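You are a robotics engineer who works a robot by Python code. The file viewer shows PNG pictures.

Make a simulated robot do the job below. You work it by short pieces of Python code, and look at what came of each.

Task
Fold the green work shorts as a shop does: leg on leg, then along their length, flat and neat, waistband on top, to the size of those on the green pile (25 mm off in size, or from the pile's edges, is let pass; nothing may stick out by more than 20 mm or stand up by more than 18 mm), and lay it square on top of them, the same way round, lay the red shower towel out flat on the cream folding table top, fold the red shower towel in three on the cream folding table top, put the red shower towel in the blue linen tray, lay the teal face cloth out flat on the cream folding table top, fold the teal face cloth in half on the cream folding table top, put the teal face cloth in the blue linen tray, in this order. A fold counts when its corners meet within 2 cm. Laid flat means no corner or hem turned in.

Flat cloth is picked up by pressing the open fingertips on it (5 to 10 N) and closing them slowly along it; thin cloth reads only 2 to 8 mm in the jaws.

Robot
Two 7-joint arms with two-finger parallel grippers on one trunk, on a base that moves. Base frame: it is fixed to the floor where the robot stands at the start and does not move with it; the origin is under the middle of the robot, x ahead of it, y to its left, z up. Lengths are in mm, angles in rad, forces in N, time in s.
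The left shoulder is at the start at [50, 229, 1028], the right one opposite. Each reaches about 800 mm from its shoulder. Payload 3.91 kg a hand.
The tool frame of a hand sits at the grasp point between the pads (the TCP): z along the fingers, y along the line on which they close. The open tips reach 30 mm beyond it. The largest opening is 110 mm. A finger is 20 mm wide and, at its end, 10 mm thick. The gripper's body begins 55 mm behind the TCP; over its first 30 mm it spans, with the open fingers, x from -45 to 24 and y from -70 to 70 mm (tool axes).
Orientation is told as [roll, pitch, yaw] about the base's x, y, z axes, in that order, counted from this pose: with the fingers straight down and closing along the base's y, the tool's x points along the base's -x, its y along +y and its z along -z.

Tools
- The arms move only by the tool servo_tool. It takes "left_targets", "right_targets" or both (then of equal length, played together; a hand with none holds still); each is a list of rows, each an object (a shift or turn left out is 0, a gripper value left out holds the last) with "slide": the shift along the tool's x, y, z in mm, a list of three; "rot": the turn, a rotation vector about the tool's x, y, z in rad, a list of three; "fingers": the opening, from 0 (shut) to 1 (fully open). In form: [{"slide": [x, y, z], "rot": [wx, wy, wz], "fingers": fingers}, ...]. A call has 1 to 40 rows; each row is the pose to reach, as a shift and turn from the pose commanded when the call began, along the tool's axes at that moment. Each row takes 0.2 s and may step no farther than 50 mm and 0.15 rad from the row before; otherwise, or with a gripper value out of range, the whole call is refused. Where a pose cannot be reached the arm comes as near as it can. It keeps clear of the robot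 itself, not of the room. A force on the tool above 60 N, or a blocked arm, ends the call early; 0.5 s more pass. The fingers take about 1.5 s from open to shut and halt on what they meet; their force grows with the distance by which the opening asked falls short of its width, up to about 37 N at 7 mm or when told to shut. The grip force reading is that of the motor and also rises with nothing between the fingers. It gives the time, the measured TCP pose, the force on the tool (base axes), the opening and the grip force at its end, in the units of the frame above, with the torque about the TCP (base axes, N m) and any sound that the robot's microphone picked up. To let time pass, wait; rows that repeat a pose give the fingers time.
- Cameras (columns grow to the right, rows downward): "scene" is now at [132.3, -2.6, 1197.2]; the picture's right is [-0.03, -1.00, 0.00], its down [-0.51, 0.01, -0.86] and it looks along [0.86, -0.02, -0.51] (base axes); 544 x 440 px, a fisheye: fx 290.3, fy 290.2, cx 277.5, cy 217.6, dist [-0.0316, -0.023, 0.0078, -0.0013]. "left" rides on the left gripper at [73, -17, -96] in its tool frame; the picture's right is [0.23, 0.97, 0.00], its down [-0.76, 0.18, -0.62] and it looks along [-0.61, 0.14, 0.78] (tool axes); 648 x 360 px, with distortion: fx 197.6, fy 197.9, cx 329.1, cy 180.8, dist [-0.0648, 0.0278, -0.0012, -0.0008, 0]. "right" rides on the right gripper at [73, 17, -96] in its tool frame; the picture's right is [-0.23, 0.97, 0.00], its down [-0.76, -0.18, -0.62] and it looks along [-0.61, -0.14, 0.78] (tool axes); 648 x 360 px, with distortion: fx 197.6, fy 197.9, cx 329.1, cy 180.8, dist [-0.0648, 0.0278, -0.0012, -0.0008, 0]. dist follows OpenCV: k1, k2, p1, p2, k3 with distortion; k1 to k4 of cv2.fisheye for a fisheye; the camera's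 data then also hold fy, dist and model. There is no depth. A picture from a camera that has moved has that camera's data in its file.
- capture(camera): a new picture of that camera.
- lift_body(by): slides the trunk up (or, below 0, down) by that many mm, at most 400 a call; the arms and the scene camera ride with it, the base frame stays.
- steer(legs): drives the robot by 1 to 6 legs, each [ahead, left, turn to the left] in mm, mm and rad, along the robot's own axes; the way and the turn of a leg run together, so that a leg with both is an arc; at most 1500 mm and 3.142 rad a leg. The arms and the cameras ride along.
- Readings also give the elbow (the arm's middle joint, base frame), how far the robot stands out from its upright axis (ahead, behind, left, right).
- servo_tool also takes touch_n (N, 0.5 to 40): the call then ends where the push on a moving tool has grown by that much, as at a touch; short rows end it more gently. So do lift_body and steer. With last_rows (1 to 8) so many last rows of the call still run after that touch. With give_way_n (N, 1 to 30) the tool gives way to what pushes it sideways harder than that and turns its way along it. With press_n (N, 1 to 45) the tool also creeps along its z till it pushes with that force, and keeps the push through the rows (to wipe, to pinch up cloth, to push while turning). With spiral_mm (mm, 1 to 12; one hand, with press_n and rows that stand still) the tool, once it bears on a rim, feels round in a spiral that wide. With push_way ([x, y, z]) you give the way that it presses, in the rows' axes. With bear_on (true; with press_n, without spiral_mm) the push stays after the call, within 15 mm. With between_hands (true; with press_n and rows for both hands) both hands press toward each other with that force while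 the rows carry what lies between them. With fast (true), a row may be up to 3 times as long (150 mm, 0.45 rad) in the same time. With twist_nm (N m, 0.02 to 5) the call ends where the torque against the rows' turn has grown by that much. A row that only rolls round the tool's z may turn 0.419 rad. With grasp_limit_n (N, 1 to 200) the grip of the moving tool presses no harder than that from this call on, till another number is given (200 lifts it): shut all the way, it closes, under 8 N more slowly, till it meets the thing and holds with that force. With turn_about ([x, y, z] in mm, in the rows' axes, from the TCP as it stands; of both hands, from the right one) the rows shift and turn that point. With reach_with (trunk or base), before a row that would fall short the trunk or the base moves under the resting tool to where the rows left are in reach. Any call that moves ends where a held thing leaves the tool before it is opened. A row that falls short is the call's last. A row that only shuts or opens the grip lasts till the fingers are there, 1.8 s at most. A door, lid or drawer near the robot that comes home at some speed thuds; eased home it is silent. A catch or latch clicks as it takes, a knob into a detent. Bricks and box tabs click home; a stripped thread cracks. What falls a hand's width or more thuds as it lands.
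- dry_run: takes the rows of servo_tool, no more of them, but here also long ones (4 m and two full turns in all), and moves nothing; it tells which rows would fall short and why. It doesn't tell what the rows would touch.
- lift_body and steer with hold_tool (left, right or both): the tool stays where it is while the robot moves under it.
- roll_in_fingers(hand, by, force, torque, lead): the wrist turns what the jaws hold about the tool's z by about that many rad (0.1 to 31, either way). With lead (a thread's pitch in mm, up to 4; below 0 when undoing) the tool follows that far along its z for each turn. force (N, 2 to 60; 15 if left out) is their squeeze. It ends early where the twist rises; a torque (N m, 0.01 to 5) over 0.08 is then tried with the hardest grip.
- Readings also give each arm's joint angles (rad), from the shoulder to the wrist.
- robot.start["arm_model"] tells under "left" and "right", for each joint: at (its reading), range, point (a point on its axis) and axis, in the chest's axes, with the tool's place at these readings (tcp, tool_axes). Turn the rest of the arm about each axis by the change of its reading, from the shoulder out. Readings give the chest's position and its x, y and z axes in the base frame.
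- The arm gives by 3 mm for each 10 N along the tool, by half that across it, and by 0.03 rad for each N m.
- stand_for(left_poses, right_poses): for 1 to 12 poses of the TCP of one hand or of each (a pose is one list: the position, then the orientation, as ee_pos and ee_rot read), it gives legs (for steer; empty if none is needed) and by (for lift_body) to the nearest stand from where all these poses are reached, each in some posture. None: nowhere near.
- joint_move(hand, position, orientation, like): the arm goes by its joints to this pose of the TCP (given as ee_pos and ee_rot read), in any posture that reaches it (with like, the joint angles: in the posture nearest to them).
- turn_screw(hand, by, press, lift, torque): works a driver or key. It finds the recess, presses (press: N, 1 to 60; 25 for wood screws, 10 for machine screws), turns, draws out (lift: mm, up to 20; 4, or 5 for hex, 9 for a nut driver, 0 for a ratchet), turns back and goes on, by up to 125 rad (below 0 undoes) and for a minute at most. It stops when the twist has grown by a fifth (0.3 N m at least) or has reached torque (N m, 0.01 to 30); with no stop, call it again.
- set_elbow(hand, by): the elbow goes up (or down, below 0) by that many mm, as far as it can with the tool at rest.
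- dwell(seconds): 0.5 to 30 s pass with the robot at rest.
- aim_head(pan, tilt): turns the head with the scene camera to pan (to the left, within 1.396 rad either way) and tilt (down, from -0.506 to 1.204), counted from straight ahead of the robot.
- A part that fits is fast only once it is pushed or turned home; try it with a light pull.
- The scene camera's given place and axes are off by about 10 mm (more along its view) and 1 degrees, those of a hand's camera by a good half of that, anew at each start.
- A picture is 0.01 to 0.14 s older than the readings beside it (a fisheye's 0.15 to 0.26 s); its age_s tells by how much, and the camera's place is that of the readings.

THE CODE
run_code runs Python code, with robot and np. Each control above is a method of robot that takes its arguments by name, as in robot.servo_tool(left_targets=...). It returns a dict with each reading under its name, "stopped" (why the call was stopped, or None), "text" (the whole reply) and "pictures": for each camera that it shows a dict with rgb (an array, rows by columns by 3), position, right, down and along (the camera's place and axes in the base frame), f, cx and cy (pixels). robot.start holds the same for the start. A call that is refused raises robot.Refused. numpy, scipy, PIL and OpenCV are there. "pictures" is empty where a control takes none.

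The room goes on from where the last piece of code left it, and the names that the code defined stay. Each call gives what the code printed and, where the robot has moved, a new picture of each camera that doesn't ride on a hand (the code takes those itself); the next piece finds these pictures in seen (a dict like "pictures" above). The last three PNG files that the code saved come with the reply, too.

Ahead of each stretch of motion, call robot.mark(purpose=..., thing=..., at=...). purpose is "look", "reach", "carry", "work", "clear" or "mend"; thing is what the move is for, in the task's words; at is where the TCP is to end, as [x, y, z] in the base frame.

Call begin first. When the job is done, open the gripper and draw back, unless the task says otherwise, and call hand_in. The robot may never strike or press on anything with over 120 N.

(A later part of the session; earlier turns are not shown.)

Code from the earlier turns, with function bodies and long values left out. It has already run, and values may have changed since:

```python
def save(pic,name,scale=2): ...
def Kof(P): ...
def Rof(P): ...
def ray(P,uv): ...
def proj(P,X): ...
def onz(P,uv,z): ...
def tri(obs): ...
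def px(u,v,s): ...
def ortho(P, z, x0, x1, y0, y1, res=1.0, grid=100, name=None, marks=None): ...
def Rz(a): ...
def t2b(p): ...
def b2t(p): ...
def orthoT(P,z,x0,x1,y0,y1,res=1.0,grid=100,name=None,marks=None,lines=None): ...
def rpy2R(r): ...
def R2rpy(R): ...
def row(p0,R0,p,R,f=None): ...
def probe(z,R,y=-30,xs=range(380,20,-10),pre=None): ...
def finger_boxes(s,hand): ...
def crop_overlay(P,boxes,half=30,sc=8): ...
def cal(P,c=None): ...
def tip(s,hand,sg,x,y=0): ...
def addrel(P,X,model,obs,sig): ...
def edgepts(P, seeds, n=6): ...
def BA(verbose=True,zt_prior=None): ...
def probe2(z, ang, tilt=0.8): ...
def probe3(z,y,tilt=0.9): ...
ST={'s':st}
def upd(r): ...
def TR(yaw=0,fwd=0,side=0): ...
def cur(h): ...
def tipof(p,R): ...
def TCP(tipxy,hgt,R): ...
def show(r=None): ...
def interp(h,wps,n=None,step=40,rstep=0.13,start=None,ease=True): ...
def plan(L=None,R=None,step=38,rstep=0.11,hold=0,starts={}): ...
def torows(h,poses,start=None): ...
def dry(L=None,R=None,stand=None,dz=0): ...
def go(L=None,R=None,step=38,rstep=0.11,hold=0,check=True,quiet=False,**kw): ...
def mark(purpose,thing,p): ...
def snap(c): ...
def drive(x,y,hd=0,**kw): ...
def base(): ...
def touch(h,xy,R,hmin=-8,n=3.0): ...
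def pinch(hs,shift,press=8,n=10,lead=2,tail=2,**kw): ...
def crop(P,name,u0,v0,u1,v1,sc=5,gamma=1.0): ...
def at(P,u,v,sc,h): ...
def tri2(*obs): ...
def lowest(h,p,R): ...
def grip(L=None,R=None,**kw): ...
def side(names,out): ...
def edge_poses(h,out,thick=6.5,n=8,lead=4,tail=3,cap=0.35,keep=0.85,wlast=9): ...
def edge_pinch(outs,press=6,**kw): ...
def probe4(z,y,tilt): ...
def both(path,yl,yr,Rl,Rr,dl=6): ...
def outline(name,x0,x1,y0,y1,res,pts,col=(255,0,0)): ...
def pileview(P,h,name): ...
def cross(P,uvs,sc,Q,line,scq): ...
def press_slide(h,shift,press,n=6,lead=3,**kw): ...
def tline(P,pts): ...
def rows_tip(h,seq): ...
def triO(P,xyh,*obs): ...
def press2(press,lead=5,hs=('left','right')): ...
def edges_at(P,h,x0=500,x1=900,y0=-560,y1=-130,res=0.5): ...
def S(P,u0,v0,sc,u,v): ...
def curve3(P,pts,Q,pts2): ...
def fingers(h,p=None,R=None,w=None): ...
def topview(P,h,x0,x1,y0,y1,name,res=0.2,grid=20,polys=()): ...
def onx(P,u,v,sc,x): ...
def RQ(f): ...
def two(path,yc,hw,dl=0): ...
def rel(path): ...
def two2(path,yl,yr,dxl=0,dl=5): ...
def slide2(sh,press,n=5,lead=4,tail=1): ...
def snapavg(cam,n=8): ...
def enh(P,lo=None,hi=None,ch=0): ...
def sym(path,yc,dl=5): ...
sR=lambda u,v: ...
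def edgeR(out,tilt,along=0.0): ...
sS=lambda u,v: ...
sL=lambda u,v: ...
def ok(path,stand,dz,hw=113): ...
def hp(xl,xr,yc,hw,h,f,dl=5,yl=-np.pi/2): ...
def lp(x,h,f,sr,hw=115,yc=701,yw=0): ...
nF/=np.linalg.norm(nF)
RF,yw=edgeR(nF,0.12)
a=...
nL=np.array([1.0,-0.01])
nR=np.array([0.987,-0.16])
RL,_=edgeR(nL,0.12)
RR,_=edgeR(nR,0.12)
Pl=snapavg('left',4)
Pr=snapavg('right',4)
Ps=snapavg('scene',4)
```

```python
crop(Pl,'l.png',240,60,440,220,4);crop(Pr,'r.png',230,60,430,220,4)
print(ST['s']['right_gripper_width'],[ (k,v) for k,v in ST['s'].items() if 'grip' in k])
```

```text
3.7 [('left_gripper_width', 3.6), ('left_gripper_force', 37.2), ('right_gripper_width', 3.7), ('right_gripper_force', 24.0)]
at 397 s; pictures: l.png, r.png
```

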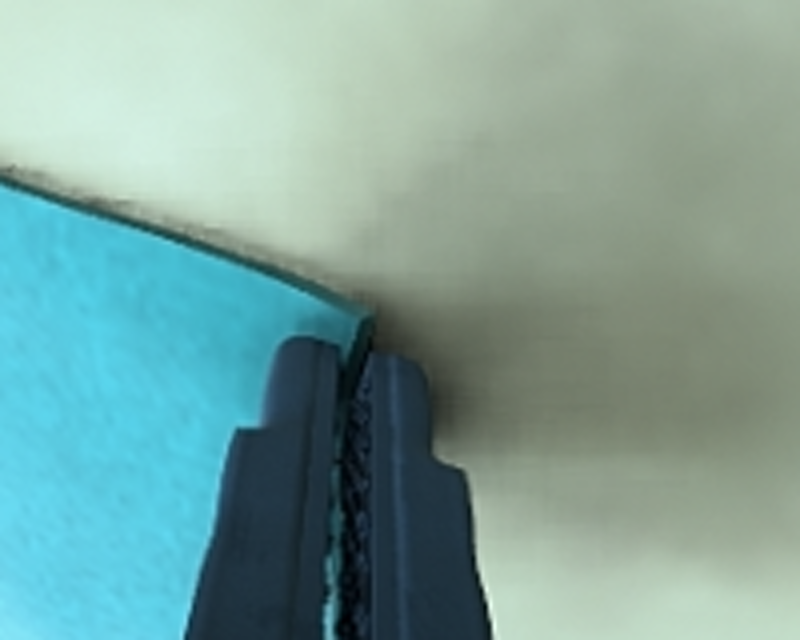

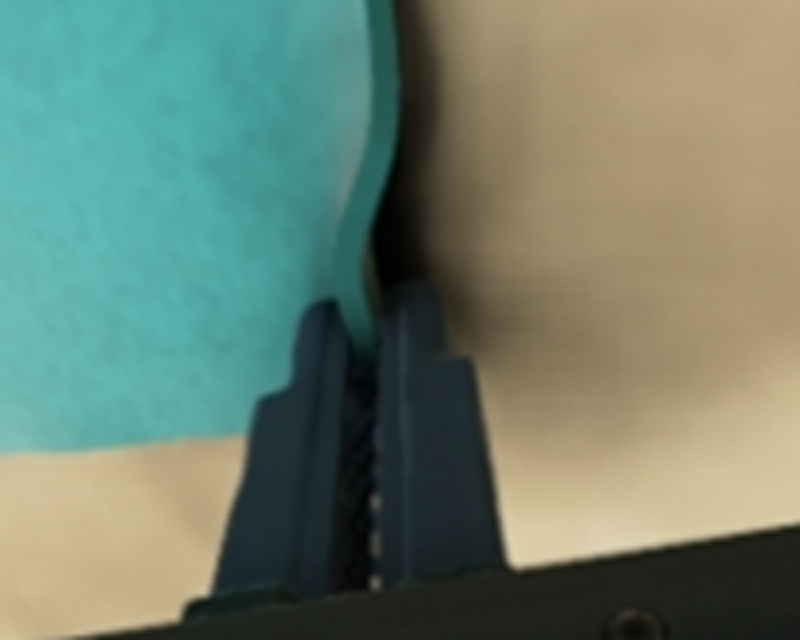

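```python
def fp(x,h,f,k,dxr=None):
    dxr=(-16+6*k) if dxr is None else dxr
    yl=813+4*k;yr=571+6*k
    Rl=TR(yaw=-np.pi/2-0.01-0.02*k,fwd=f);Rr=TR(yaw=-np.pi/2-0.16+0.11*k,fwd=f)
    return (TCP((x,yl),h+5,Rl),Rl),(TCP((x+dxr,yr),h,Rr),Rr)
W=[fp(897,42,-0.2,0.1),fp(852,84,-0.04,0.3),fp(800,103,0.12,0.5),fp(750,86,0.28,0.75),fp(712,58,0.38,0.95),fp(690,38,0.42,1)]
mark('work','teal face cloth',TCP((668,577),24,RQ(0.42)))
go(L=[w[0] for w in W],R=[w[1] for w in W],step=24)
Pl=snapavg('left',4);Pr=snapavg('right',4);Ps=snapavg('scene',4)
save(Pl,'l.png',2);save(Pr,'r.png',2)
topview(Ps,3,600,1000,500,900,'s.png',res=0.4)
```

```text
t 400.7 stopped None base [3.35366e+02 7.01403e+02 4.00000e-03] chest z 1063.4
  left tip [690.9 817.   38.4] zax [ 0.4  -0.   -0.92] yax [ 0.92 -0.03  0.4 ] w 2.5 gf 37.0 F [-0.1  0.4 -0.8] elb [ 628. 1117. 1019.] q [ 1.39  0.7  -1.52  2.44  1.02 -1.69  0.08]
  right tip [678.1 576.8  35.4] zax [ 0.4   0.   -0.92] yax [ 0.91 -0.05  0.4 ] w 2.6 gf 37.0 F [ 0.3 -0.1  0.1] elb [ 633.  293. 1121.] q [ 1.83  0.68 -1.96  2.5  -2.04  1.39  0.37]
   left joints allow a turn about the tool's z of : [3.665, -3.142]
   right joints allow a turn about the tool's z of : [2.967, -3.665]
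   stops so far : 1
at 401 s; pictures: scene, l.png, r.png, s.png
```

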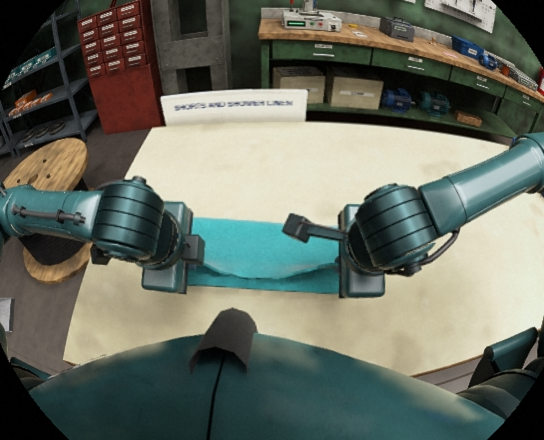

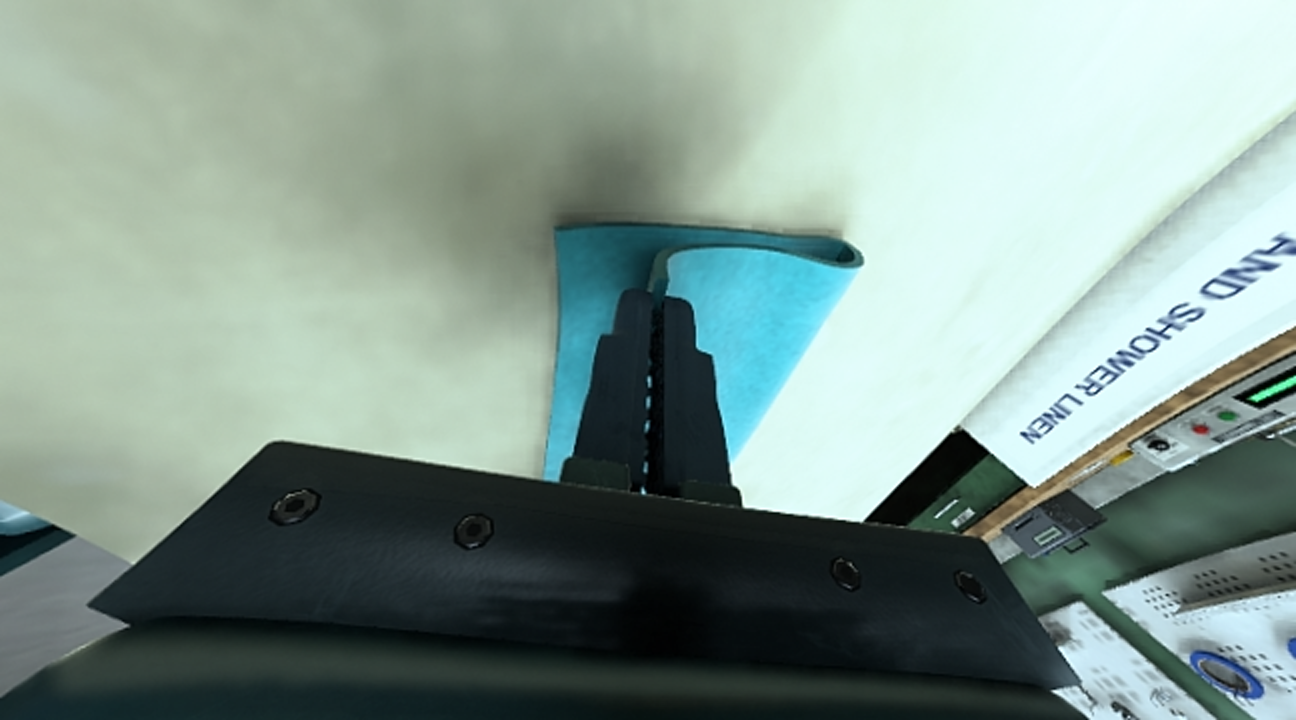

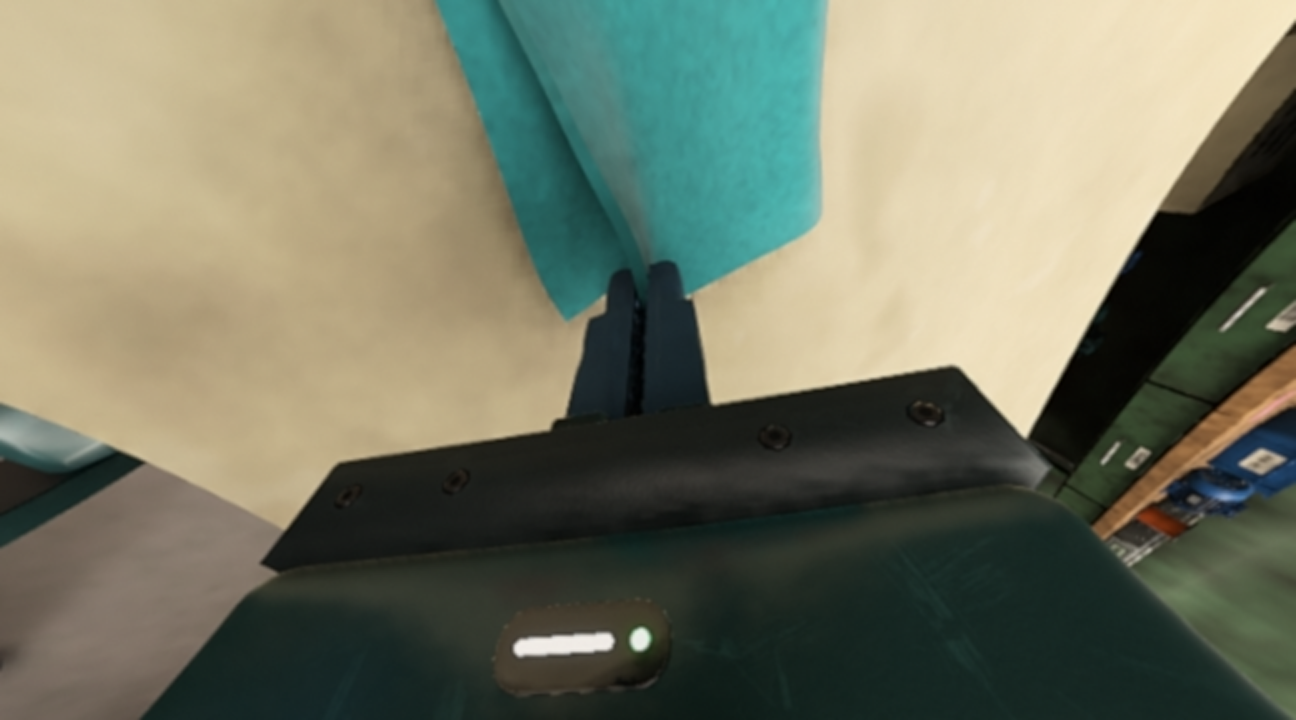

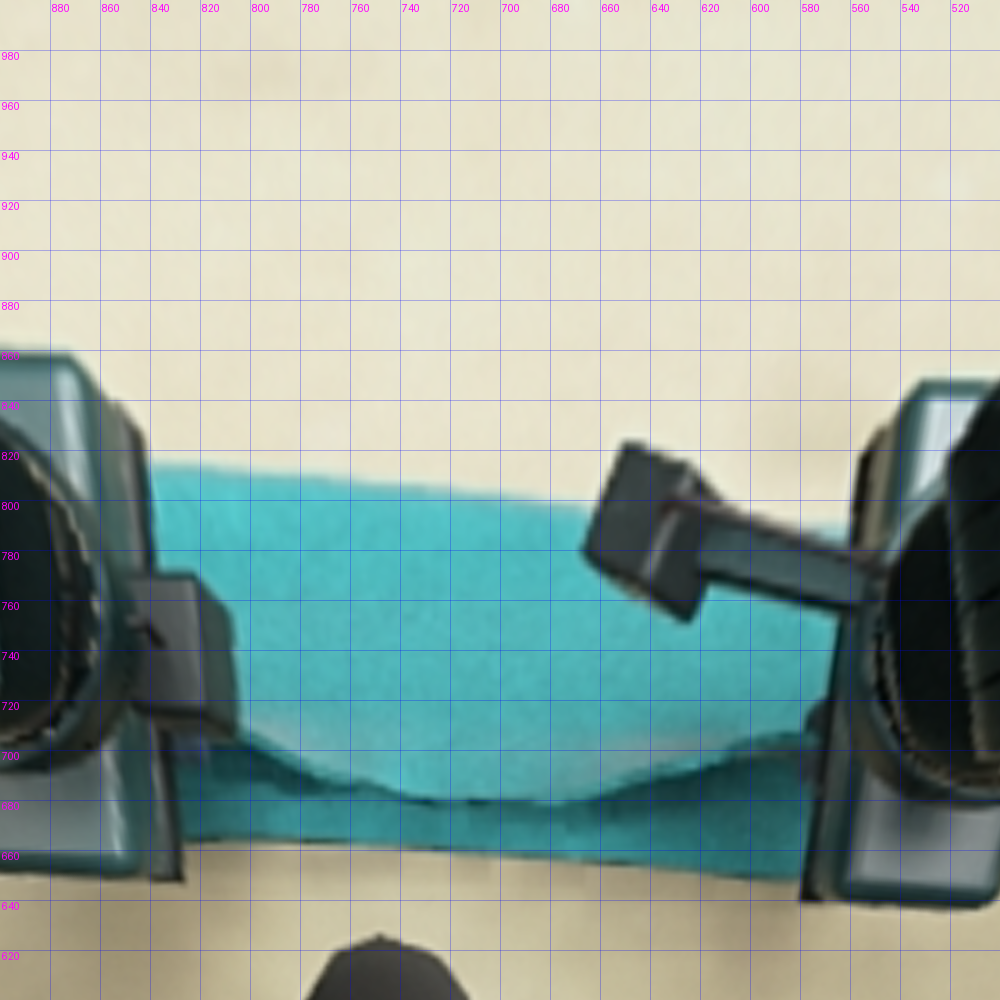

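```python
print('L lower corner',at(Pl,555,228,2,7),'lower side',at(Pl,700,226,2,7),'top side',[at(Pl,760,249,2,h) for h in (12,18)],'bend',[at(Pl,668,252,2,h) for h in (22,28)],'fold',at(Pl,862,262,2,18))
print('R lower corner',at(Pr,568,320,2,4),'top side',[at(Pr,740,268,2,h) for h in (10,16)],'fold',at(Pr,820,222,2,14))
Rl=TR(yaw=-np.pi/2-0.03,fwd=0.44);Rr=TR(yaw=-np.pi/2-0.05,fwd=0.42)
print(dry(L=[(TCP((677,817),25,Rl),Rl)],R=[(TCP((667,578),21,Rr),Rr)]))
```

```text
L lower corner [664.7 836. ] lower side [722.2 838.6] top side [array([752.4, 831.5]), array([746.9, 834.3])] bend [array([701.8, 834.4]), array([698.4, 837.3])] fold [815.5 828.5]
R lower corner [648.3 563. ] top side [array([732.4, 553.2]), array([729. , 556.8])] fold [777.5 560. ]
right hand would fall short: row 1 (row 1: joint 4 at its end (1 is at the shoulder); short by 10.0 mm and 0.0 rad; the last pose is in reach with the trunk moved by 50.0 mm; with reach_with the robot looks for a place from which the rows are in reach)
at 401 s; pictures: scene
```

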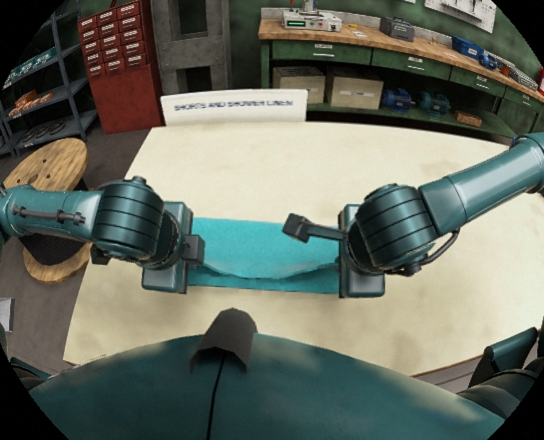

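```python
Rl=TR(yaw=-np.pi/2-0.03,fwd=0.44);Rr=TR(yaw=-np.pi/2-0.05,fwd=0.35,side=-0.04)
go(L=[(TCP((679,821),25,Rl),Rl)],R=[(TCP((664,582),21,Rr),Rr)],step=8)
Pl=snapavg('left',4);Pr=snapavg('right',4);Ps=snapavg('scene',4)
crop(Pl,'l.png',240,70,460,220,4);crop(Pr,'r.png',210,50,430,200,4)
topview(Ps,5,600,860,500,900,'s.png',res=0.4)
```

```text
t 402.0 stopped None base [3.35420e+02 7.01534e+02 4.00000e-03] chest z 1064.4
  left tip [678.9 821.6  25.7] zax [ 0.43  0.01 -0.9 ] yax [ 0.9  -0.03  0.43] w 2.5 gf 36.7 F [ 0.   0.4 -0.8] elb [ 625. 1119. 1013.] q [ 1.36  0.71 -1.58  2.49  0.93 -1.7   0.13]
  right tip [664.3 581.7  20.9] zax [ 0.35 -0.04 -0.94] yax [ 0.94 -0.04  0.35] w 2.6 gf 37.4 F [ 0.7 -0.1  0. ] elb [ 645.  309. 1115.] q [ 1.79  0.62 -1.96  2.48 -2.    1.41  0.39]
   left joints allow a turn about the tool's z of : [3.84, -3.142]
   right joints allow a turn about the tool's z of : [2.967, -3.665]
   stops so far : 1
at 402 s; pictures: scene, l.png, r.png, s.png
```

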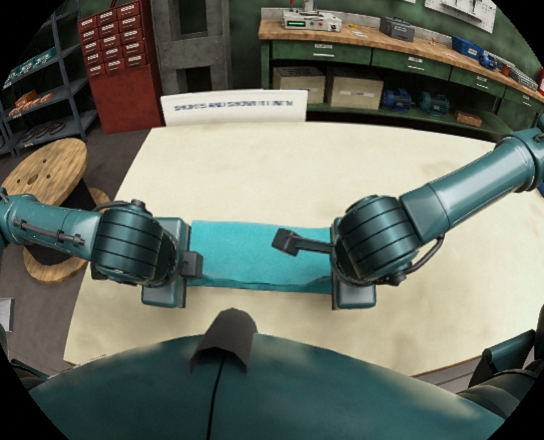

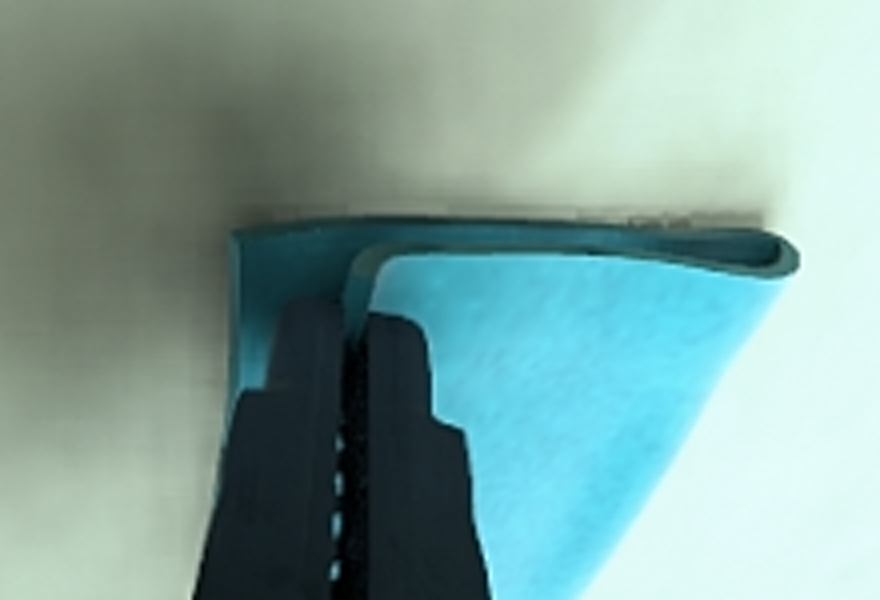

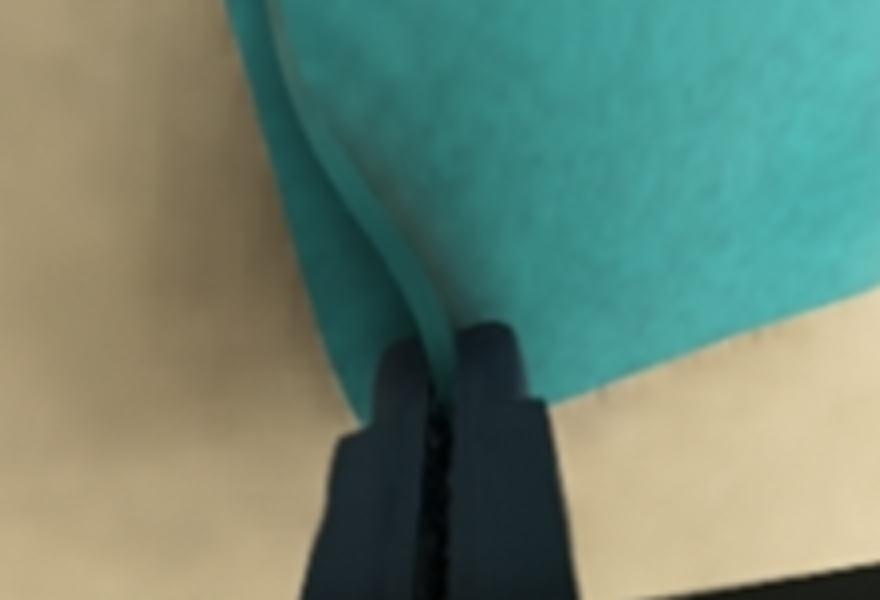

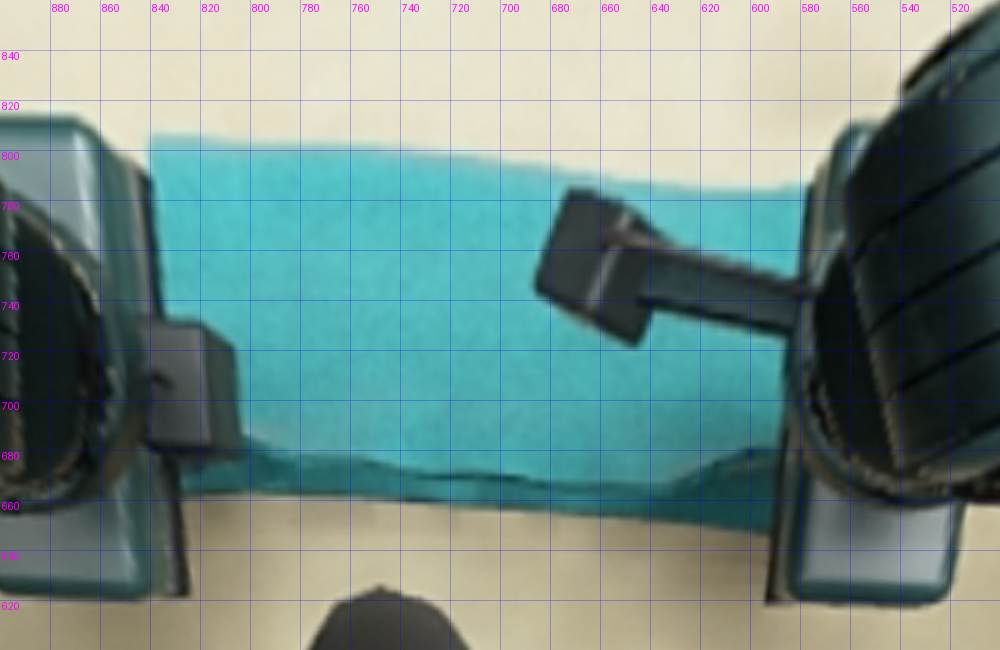

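```python
mark('clear','teal face cloth',TCP((650,582),100,RQ(0.14)))
Rl2=TR(yaw=-np.pi/2-0.03,fwd=0.42);Rr2=TR(yaw=-np.pi/2-0.05,fwd=0.33,side=-0.04)
go(L=[(TCP((676.5,821),25,Rl2),Rl2)],R=[(TCP((661.5,582),21,Rr2),Rr2)],step=8,quiet=True)
grip(L=0.2,R=0.2)
def pp(xl,xr,h,fl,fr,f=None):
    a=TR(yaw=-np.pi/2-0.03,fwd=fl);b=TR(yaw=-np.pi/2-0.05,fwd=fr)
    o=() if f is None else (f,)
    return (TCP((xl,821),h+4,a),a)+o,(TCP((xr,582),h,b),b)+o
W=[pp(664,649,24,0.36,0.26),pp(657,643,50,0.28,0.2),pp(668,655,100,0.16,0.14)]
go(L=[w[0] for w in W],R=[w[1] for w in W],step=22)
upd(robot.dwell(seconds=1.5))
Pl=snapavg('left',4);Pr=snapavg('right',4);Ps=snapavg('scene',4)
save(Pl,'l.png',2);save(Pr,'r.png',2)
topview(Ps,5,600,860,500,900,'s.png',res=0.4)
```

```text
t 404.6 stopped None base [3.35304e+02 7.01810e+02 4.00000e-03] chest z 1062.8
  left tip [667.5 820.6 103.8] zax [ 0.16  0.   -0.99] yax [ 0.99 -0.03  0.16] w 22.6 gf 0.1 F [-0.5  0.6 -0.7] elb [ 633. 1115. 1055.] q [ 1.52  0.69 -1.3   2.33  1.54 -1.78  0.01]
  right tip [655.2 581.9 100.5] zax [ 0.14 -0.   -0.99] yax [ 0.99 -0.05  0.14] w 21.6 gf 0.0 F [ 0.2 -0.3  0. ] elb [ 617.  284. 1152.] q [ 1.96  0.72 -1.74  2.37 -1.44  1.44  0.11]
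   left joints allow a turn about the tool's z of : [2.967, -2.967]
   right joints allow a turn about the tool's z of : [2.967, -3.142]
   stops so far : 1
at 406 s; pictures: scene, l.png, r.png, s.png
```

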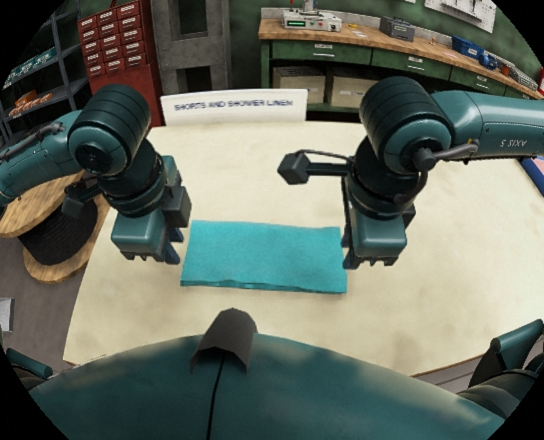

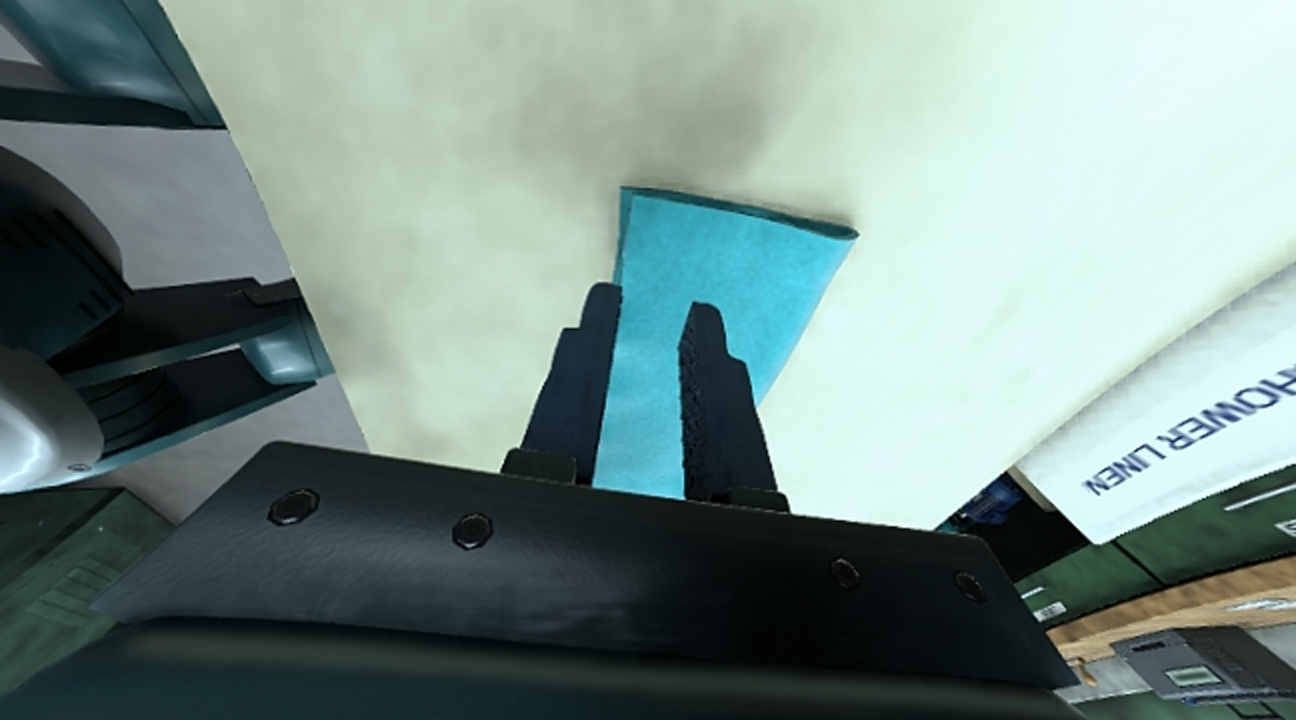

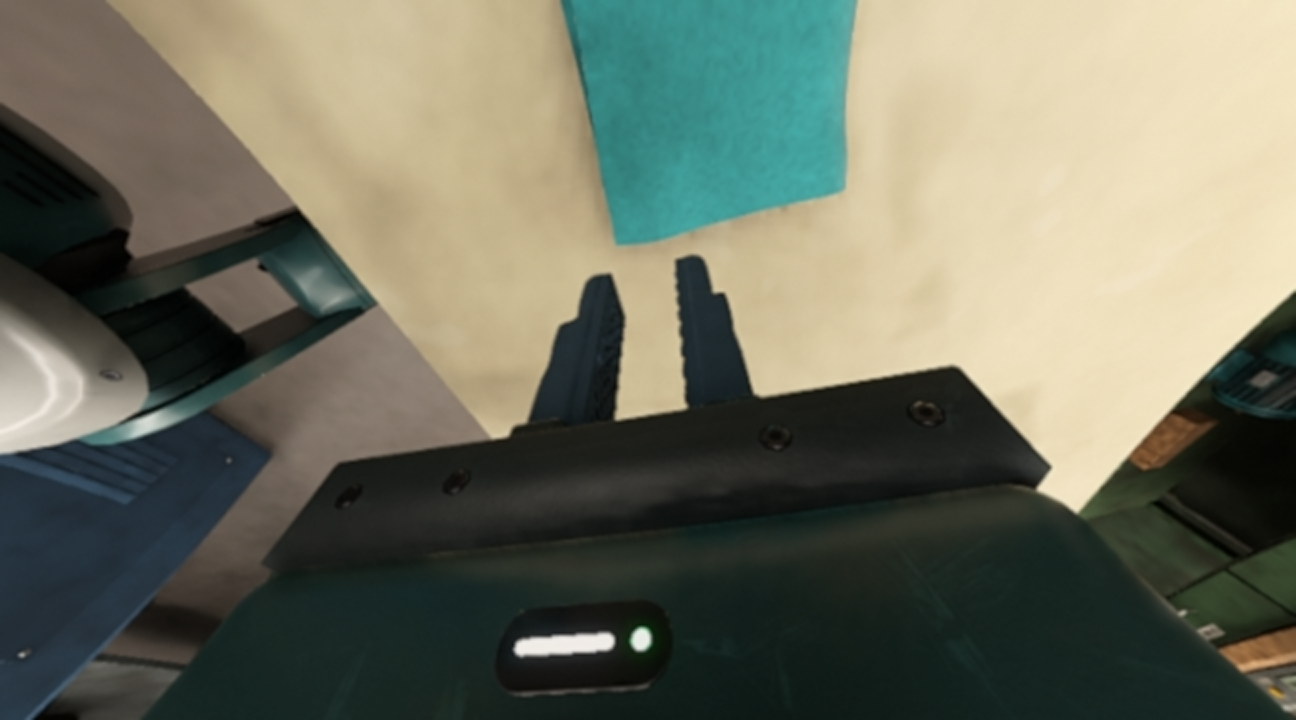

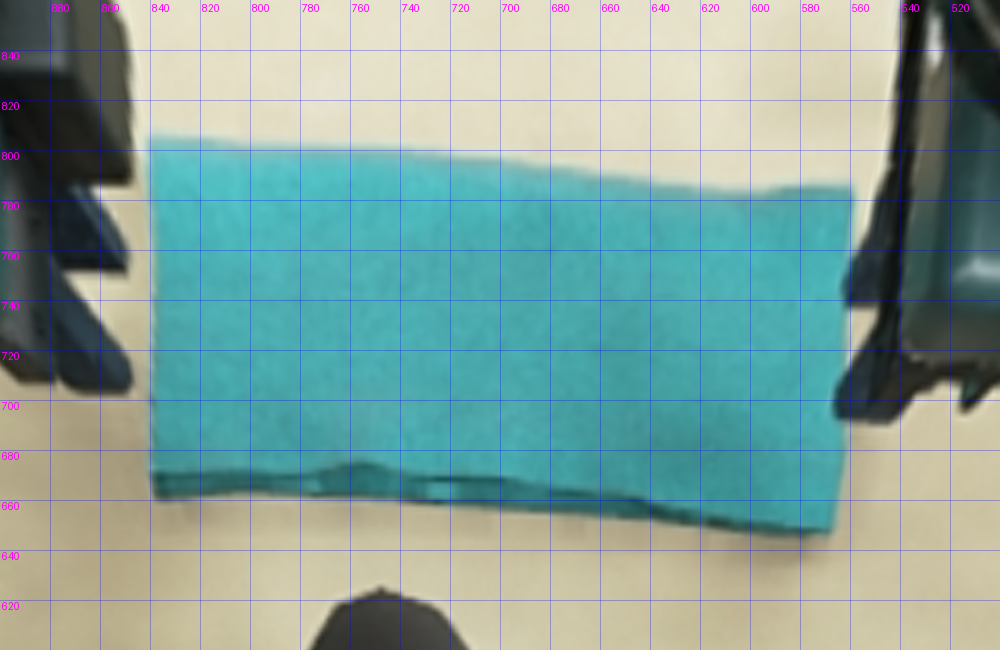

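```python
topview(Pl,9,630,730,780,870,'l.png',res=0.14,grid=10)
topview(Pr,6,620,720,540,630,'r.png',res=0.14,grid=10)
side(['l.png','r.png'],'r.png')
crop(Ps,'s.png',170,210,360,305,6)
print('lower L',at(Pl,622,187,2,7),'upper L',at(Pl,632,196,2,13), tri2((Pl,632,196,2),(Ps,364,562,2)))
```

```text
lower L [664.4 836.7] upper L [669.3 834.8] (array([668.8, 834.3,   8.9]), [1.3, 1.3])
at 406 s; pictures: s.png
```

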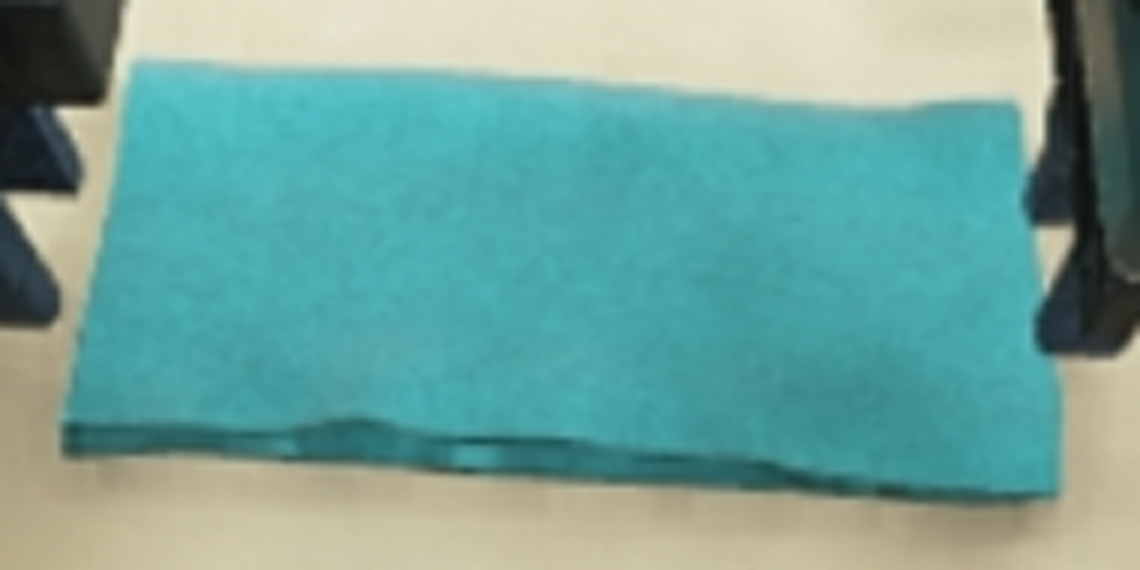

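```python
nL=np.array([-1.0,0.0]);nR=np.array([-0.997,0.07])
RL,_=edgeR(nL,0.17);RR,_=edgeR(nR,0.17)
mark('reach','teal face cloth',TCP((661,583),6,RR))
go(L=[(TCP((678,819),38,RL),RL,0.335)],R=[(TCP((661,583),34,RR),RR,0.335)],step=26)
Pl=snapavg('left',4);Pr=snapavg('right',4)
topview(Pl,9,630,740,775,870,'l.png',res=0.16,grid=10,polys=[q[:,:2] for q in fingers('left')])
topview(Pr,6,615,725,535,630,'r.png',res=0.16,grid=10,polys=[q[:,:2] for q in fingers('right')])
side(['l.png','r.png'],'s.png')
a={h+'_targets':torows(h,[(p-[0,0,27],R,f) for p,R,f in edge_poses(h,n_,thick=7.5,lead=1,cap=0.35,wlast=14)]) for h,n_ in(('left',nL),('right',nR))}
print(robot.dry_run(**a)['text'][:300])
```

```text
t 407.1 stopped None base [3.35274e+02 7.01364e+02 4.00000e-03] chest z 1065.5
  left tip [678.4 819.2  38.1] zax [ 0.17  0.   -0.99] yax [ 0.99 -0.    0.17] w 36.5 gf 0.0 F [-0.2  0.4 -0.4] elb [ 628. 1118. 1023.] q [ 1.39  0.7  -1.45  2.32  1.31 -1.67  0.  ]
  right tip [661.1 582.9  33.7] zax [ 0.16 -0.02 -0.99] yax [ 0.98 -0.07  0.17] w 36.6 gf 0.0 F [0.1 0.  0. ] elb [ 635.  295. 1123.] q [ 1.83  0.68 -1.9   2.38 -1.72  1.35  0.21]
   left joints allow a turn about the tool's z of : [2.967, -3.142]
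   right joints allow a turn about the tool's z of : [2.793, -3.142]
   stops so far : 1
every row is in reach
at 407 s; pictures: scene, s.png
```

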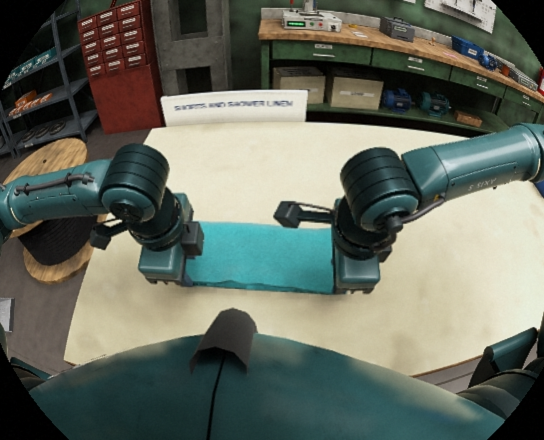

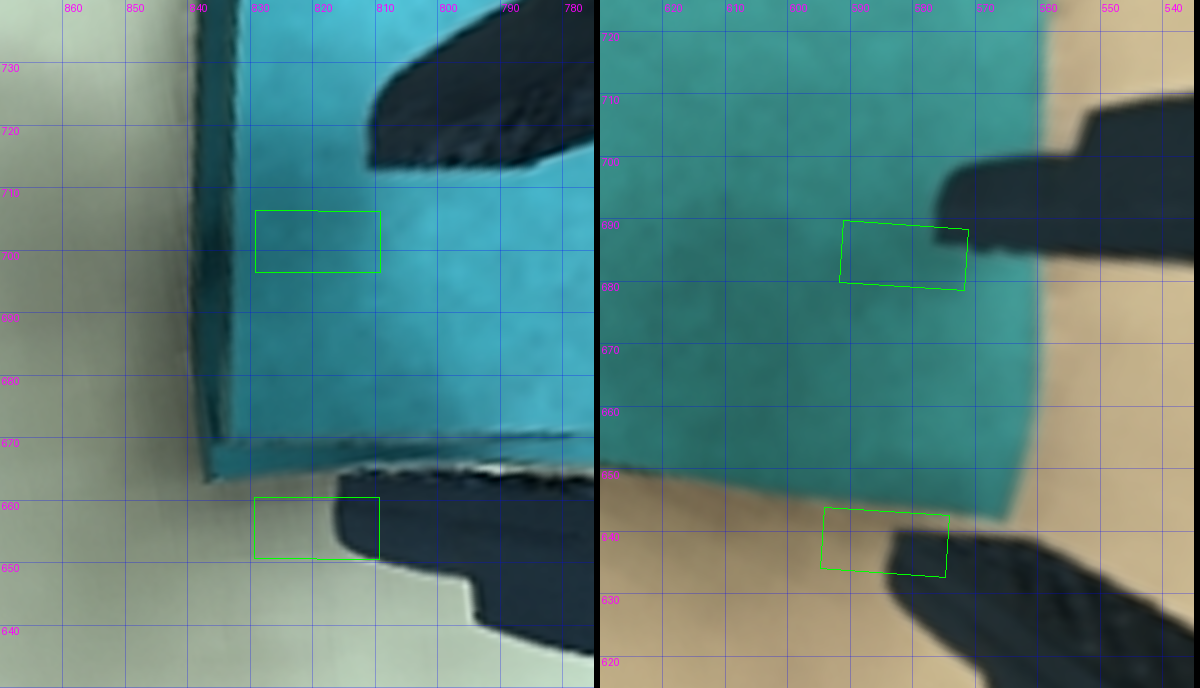

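```python
nR=np.array([-0.995,0.10]);RR,_=edgeR(nR,0.17)
go(L=[(TCP((677.5,819),16,RL),RL)],R=[(TCP((657,583),12,RR),RR)],step=12,quiet=True)
r=edge_pinch({'left':tuple(nL),'right':tuple(nR)},press=7,thick=7.5,lead=6,cap=0.35,wlast=14)
Pl=snapavg('left',4);Pr=snapavg('right',4);Ps=snapavg('scene',4)
crop(Pl,'l.png',240,70,460,220,4);crop(Pr,'r.png',210,50,430,200,4)
topview(Ps,5,600,860,500,900,'s.png',res=0.4)
```

```text
t 411.5 stopped None base [3.34013e+02 7.01268e+02 4.00000e-03] chest z 1065.4
  left tip [689.3 816.6  13.5] zax [ 0.34 -0.01 -0.94] yax [ 0.94 -0.    0.34] w 7.4 gf 32.7 F [-4.6 -2.7  6.7] elb [ 623. 1120. 1006.] q [ 1.32  0.71 -1.54  2.39  1.   -1.64  0.07]
  right tip [668.1 582.5   8.8] zax [ 0.34 -0.02 -0.94] yax [ 0.93 -0.09  0.34] w 7.3 gf 15.0 F [-4.4 -0.7  6.3] elb [ 647.  308. 1105.] q [ 1.75  0.63 -1.99  2.46 -2.05  1.39  0.44]
   left_mean force : [-5.43, -0.67, 7.79]
   right_mean force : [-4.74, 1.59, 6.85]
   left joints allow a turn about the tool's z of : [3.491, -3.142]
   right joints allow a turn about the tool's z of : [2.967, -3.84]
   stops so far : 1
at 412 s; pictures: scene, l.png, r.png, s.png
```

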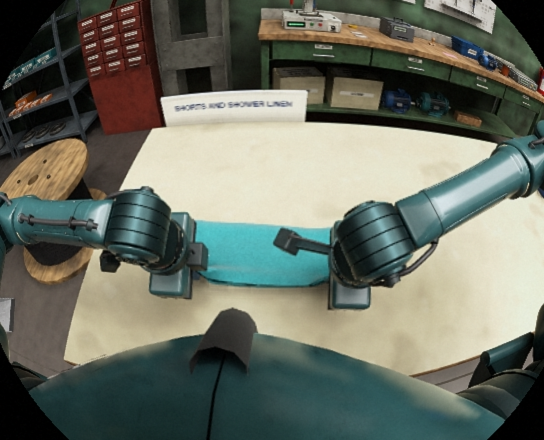

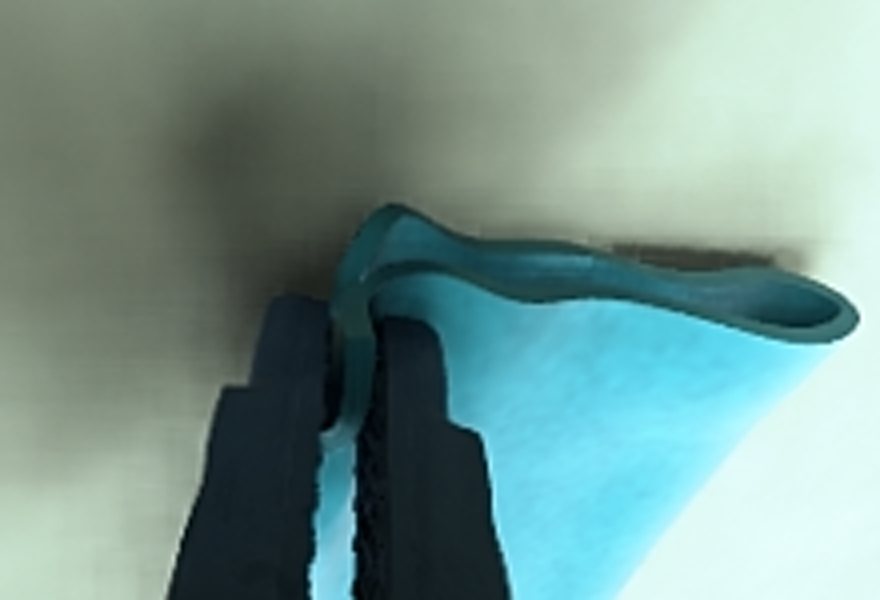

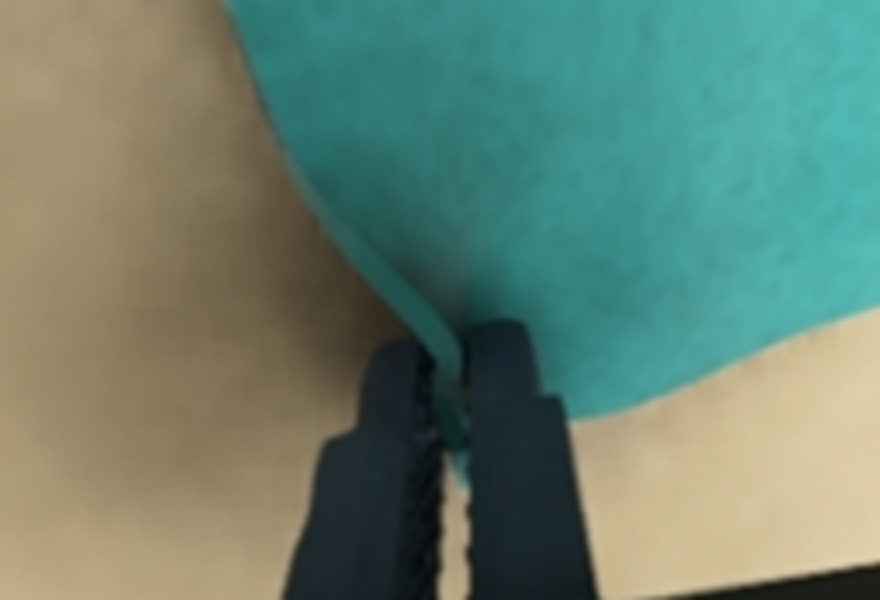

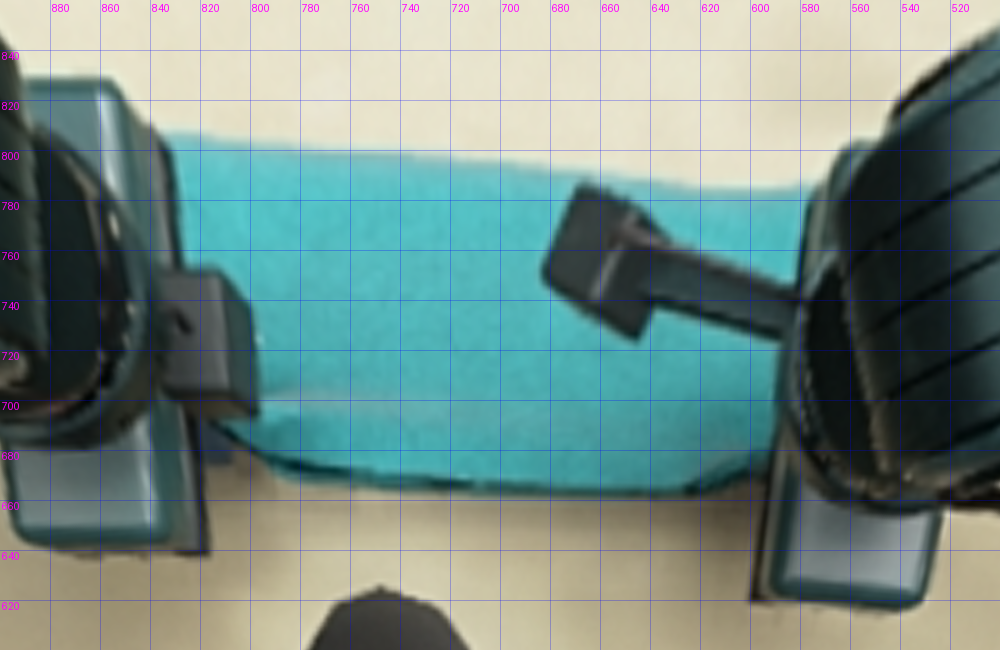

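```python
def cp(x,h,f,k,yc=700,hw=118):
    a=TR(yaw=-np.pi/2,fwd=f);b=TR(yaw=-np.pi/2-0.10*(1-k),fwd=f)
    return (TCP((x+10*(1-k)+2*k,yc+hw),h+4,a),a,0.0),(TCP((x-10*(1-k),yc-hw),h,b),b,0.0)
W=[cp(690,45,0.35,0.1),cp(745,125,0.33,0.5),cp(810,205,0.3,0.9),cp(880,240,0.3,1)]
mark('carry','teal face cloth',TCP((880,582),240,RQ(0.3)))
grip(L=0,R=0)
go(L=[w[0] for w in W],R=[w[1] for w in W],step=26)
Pl=snap('left');Pr=snap('right');Ps=snap('scene')
crop(Pl,'l.png',240,70,460,220,4);crop(Pr,'r.png',210,50,430,200,4)
crop(Ps,'s.png',150,40,370,200,5)
```

```text
t 415.0 stopped None base [3.35289e+02 7.01587e+02 4.00000e-03] chest z 1064.0
  left tip [883.3 819.4 240.8] zax [ 0.29  0.01 -0.96] yax [0.96 0.   0.29] w 7.2 gf 32.2 F [-0.4 -0.4 -1.1] elb [ 663. 1048. 1133.] q [ 1.8   0.44 -1.31  1.44  1.47 -1.8  -0.6 ]
  right tip [882.  581.9 237.4] zax [ 0.29 -0.01 -0.96] yax [ 0.96 -0.01  0.29] w 4.6 gf 37.2 F [-0.   0.3 -0.2] elb [ 642.  346. 1188.] q [ 2.03  0.49 -1.67  1.47 -1.43  1.57 -0.58]
   left joints allow a turn about the tool's z of : [2.269, -3.665]
   right joints allow a turn about the tool's z of : [3.665, -2.269]
   stops so far : 1
at 415 s; pictures: scene, l.png, r.png, s.png
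```

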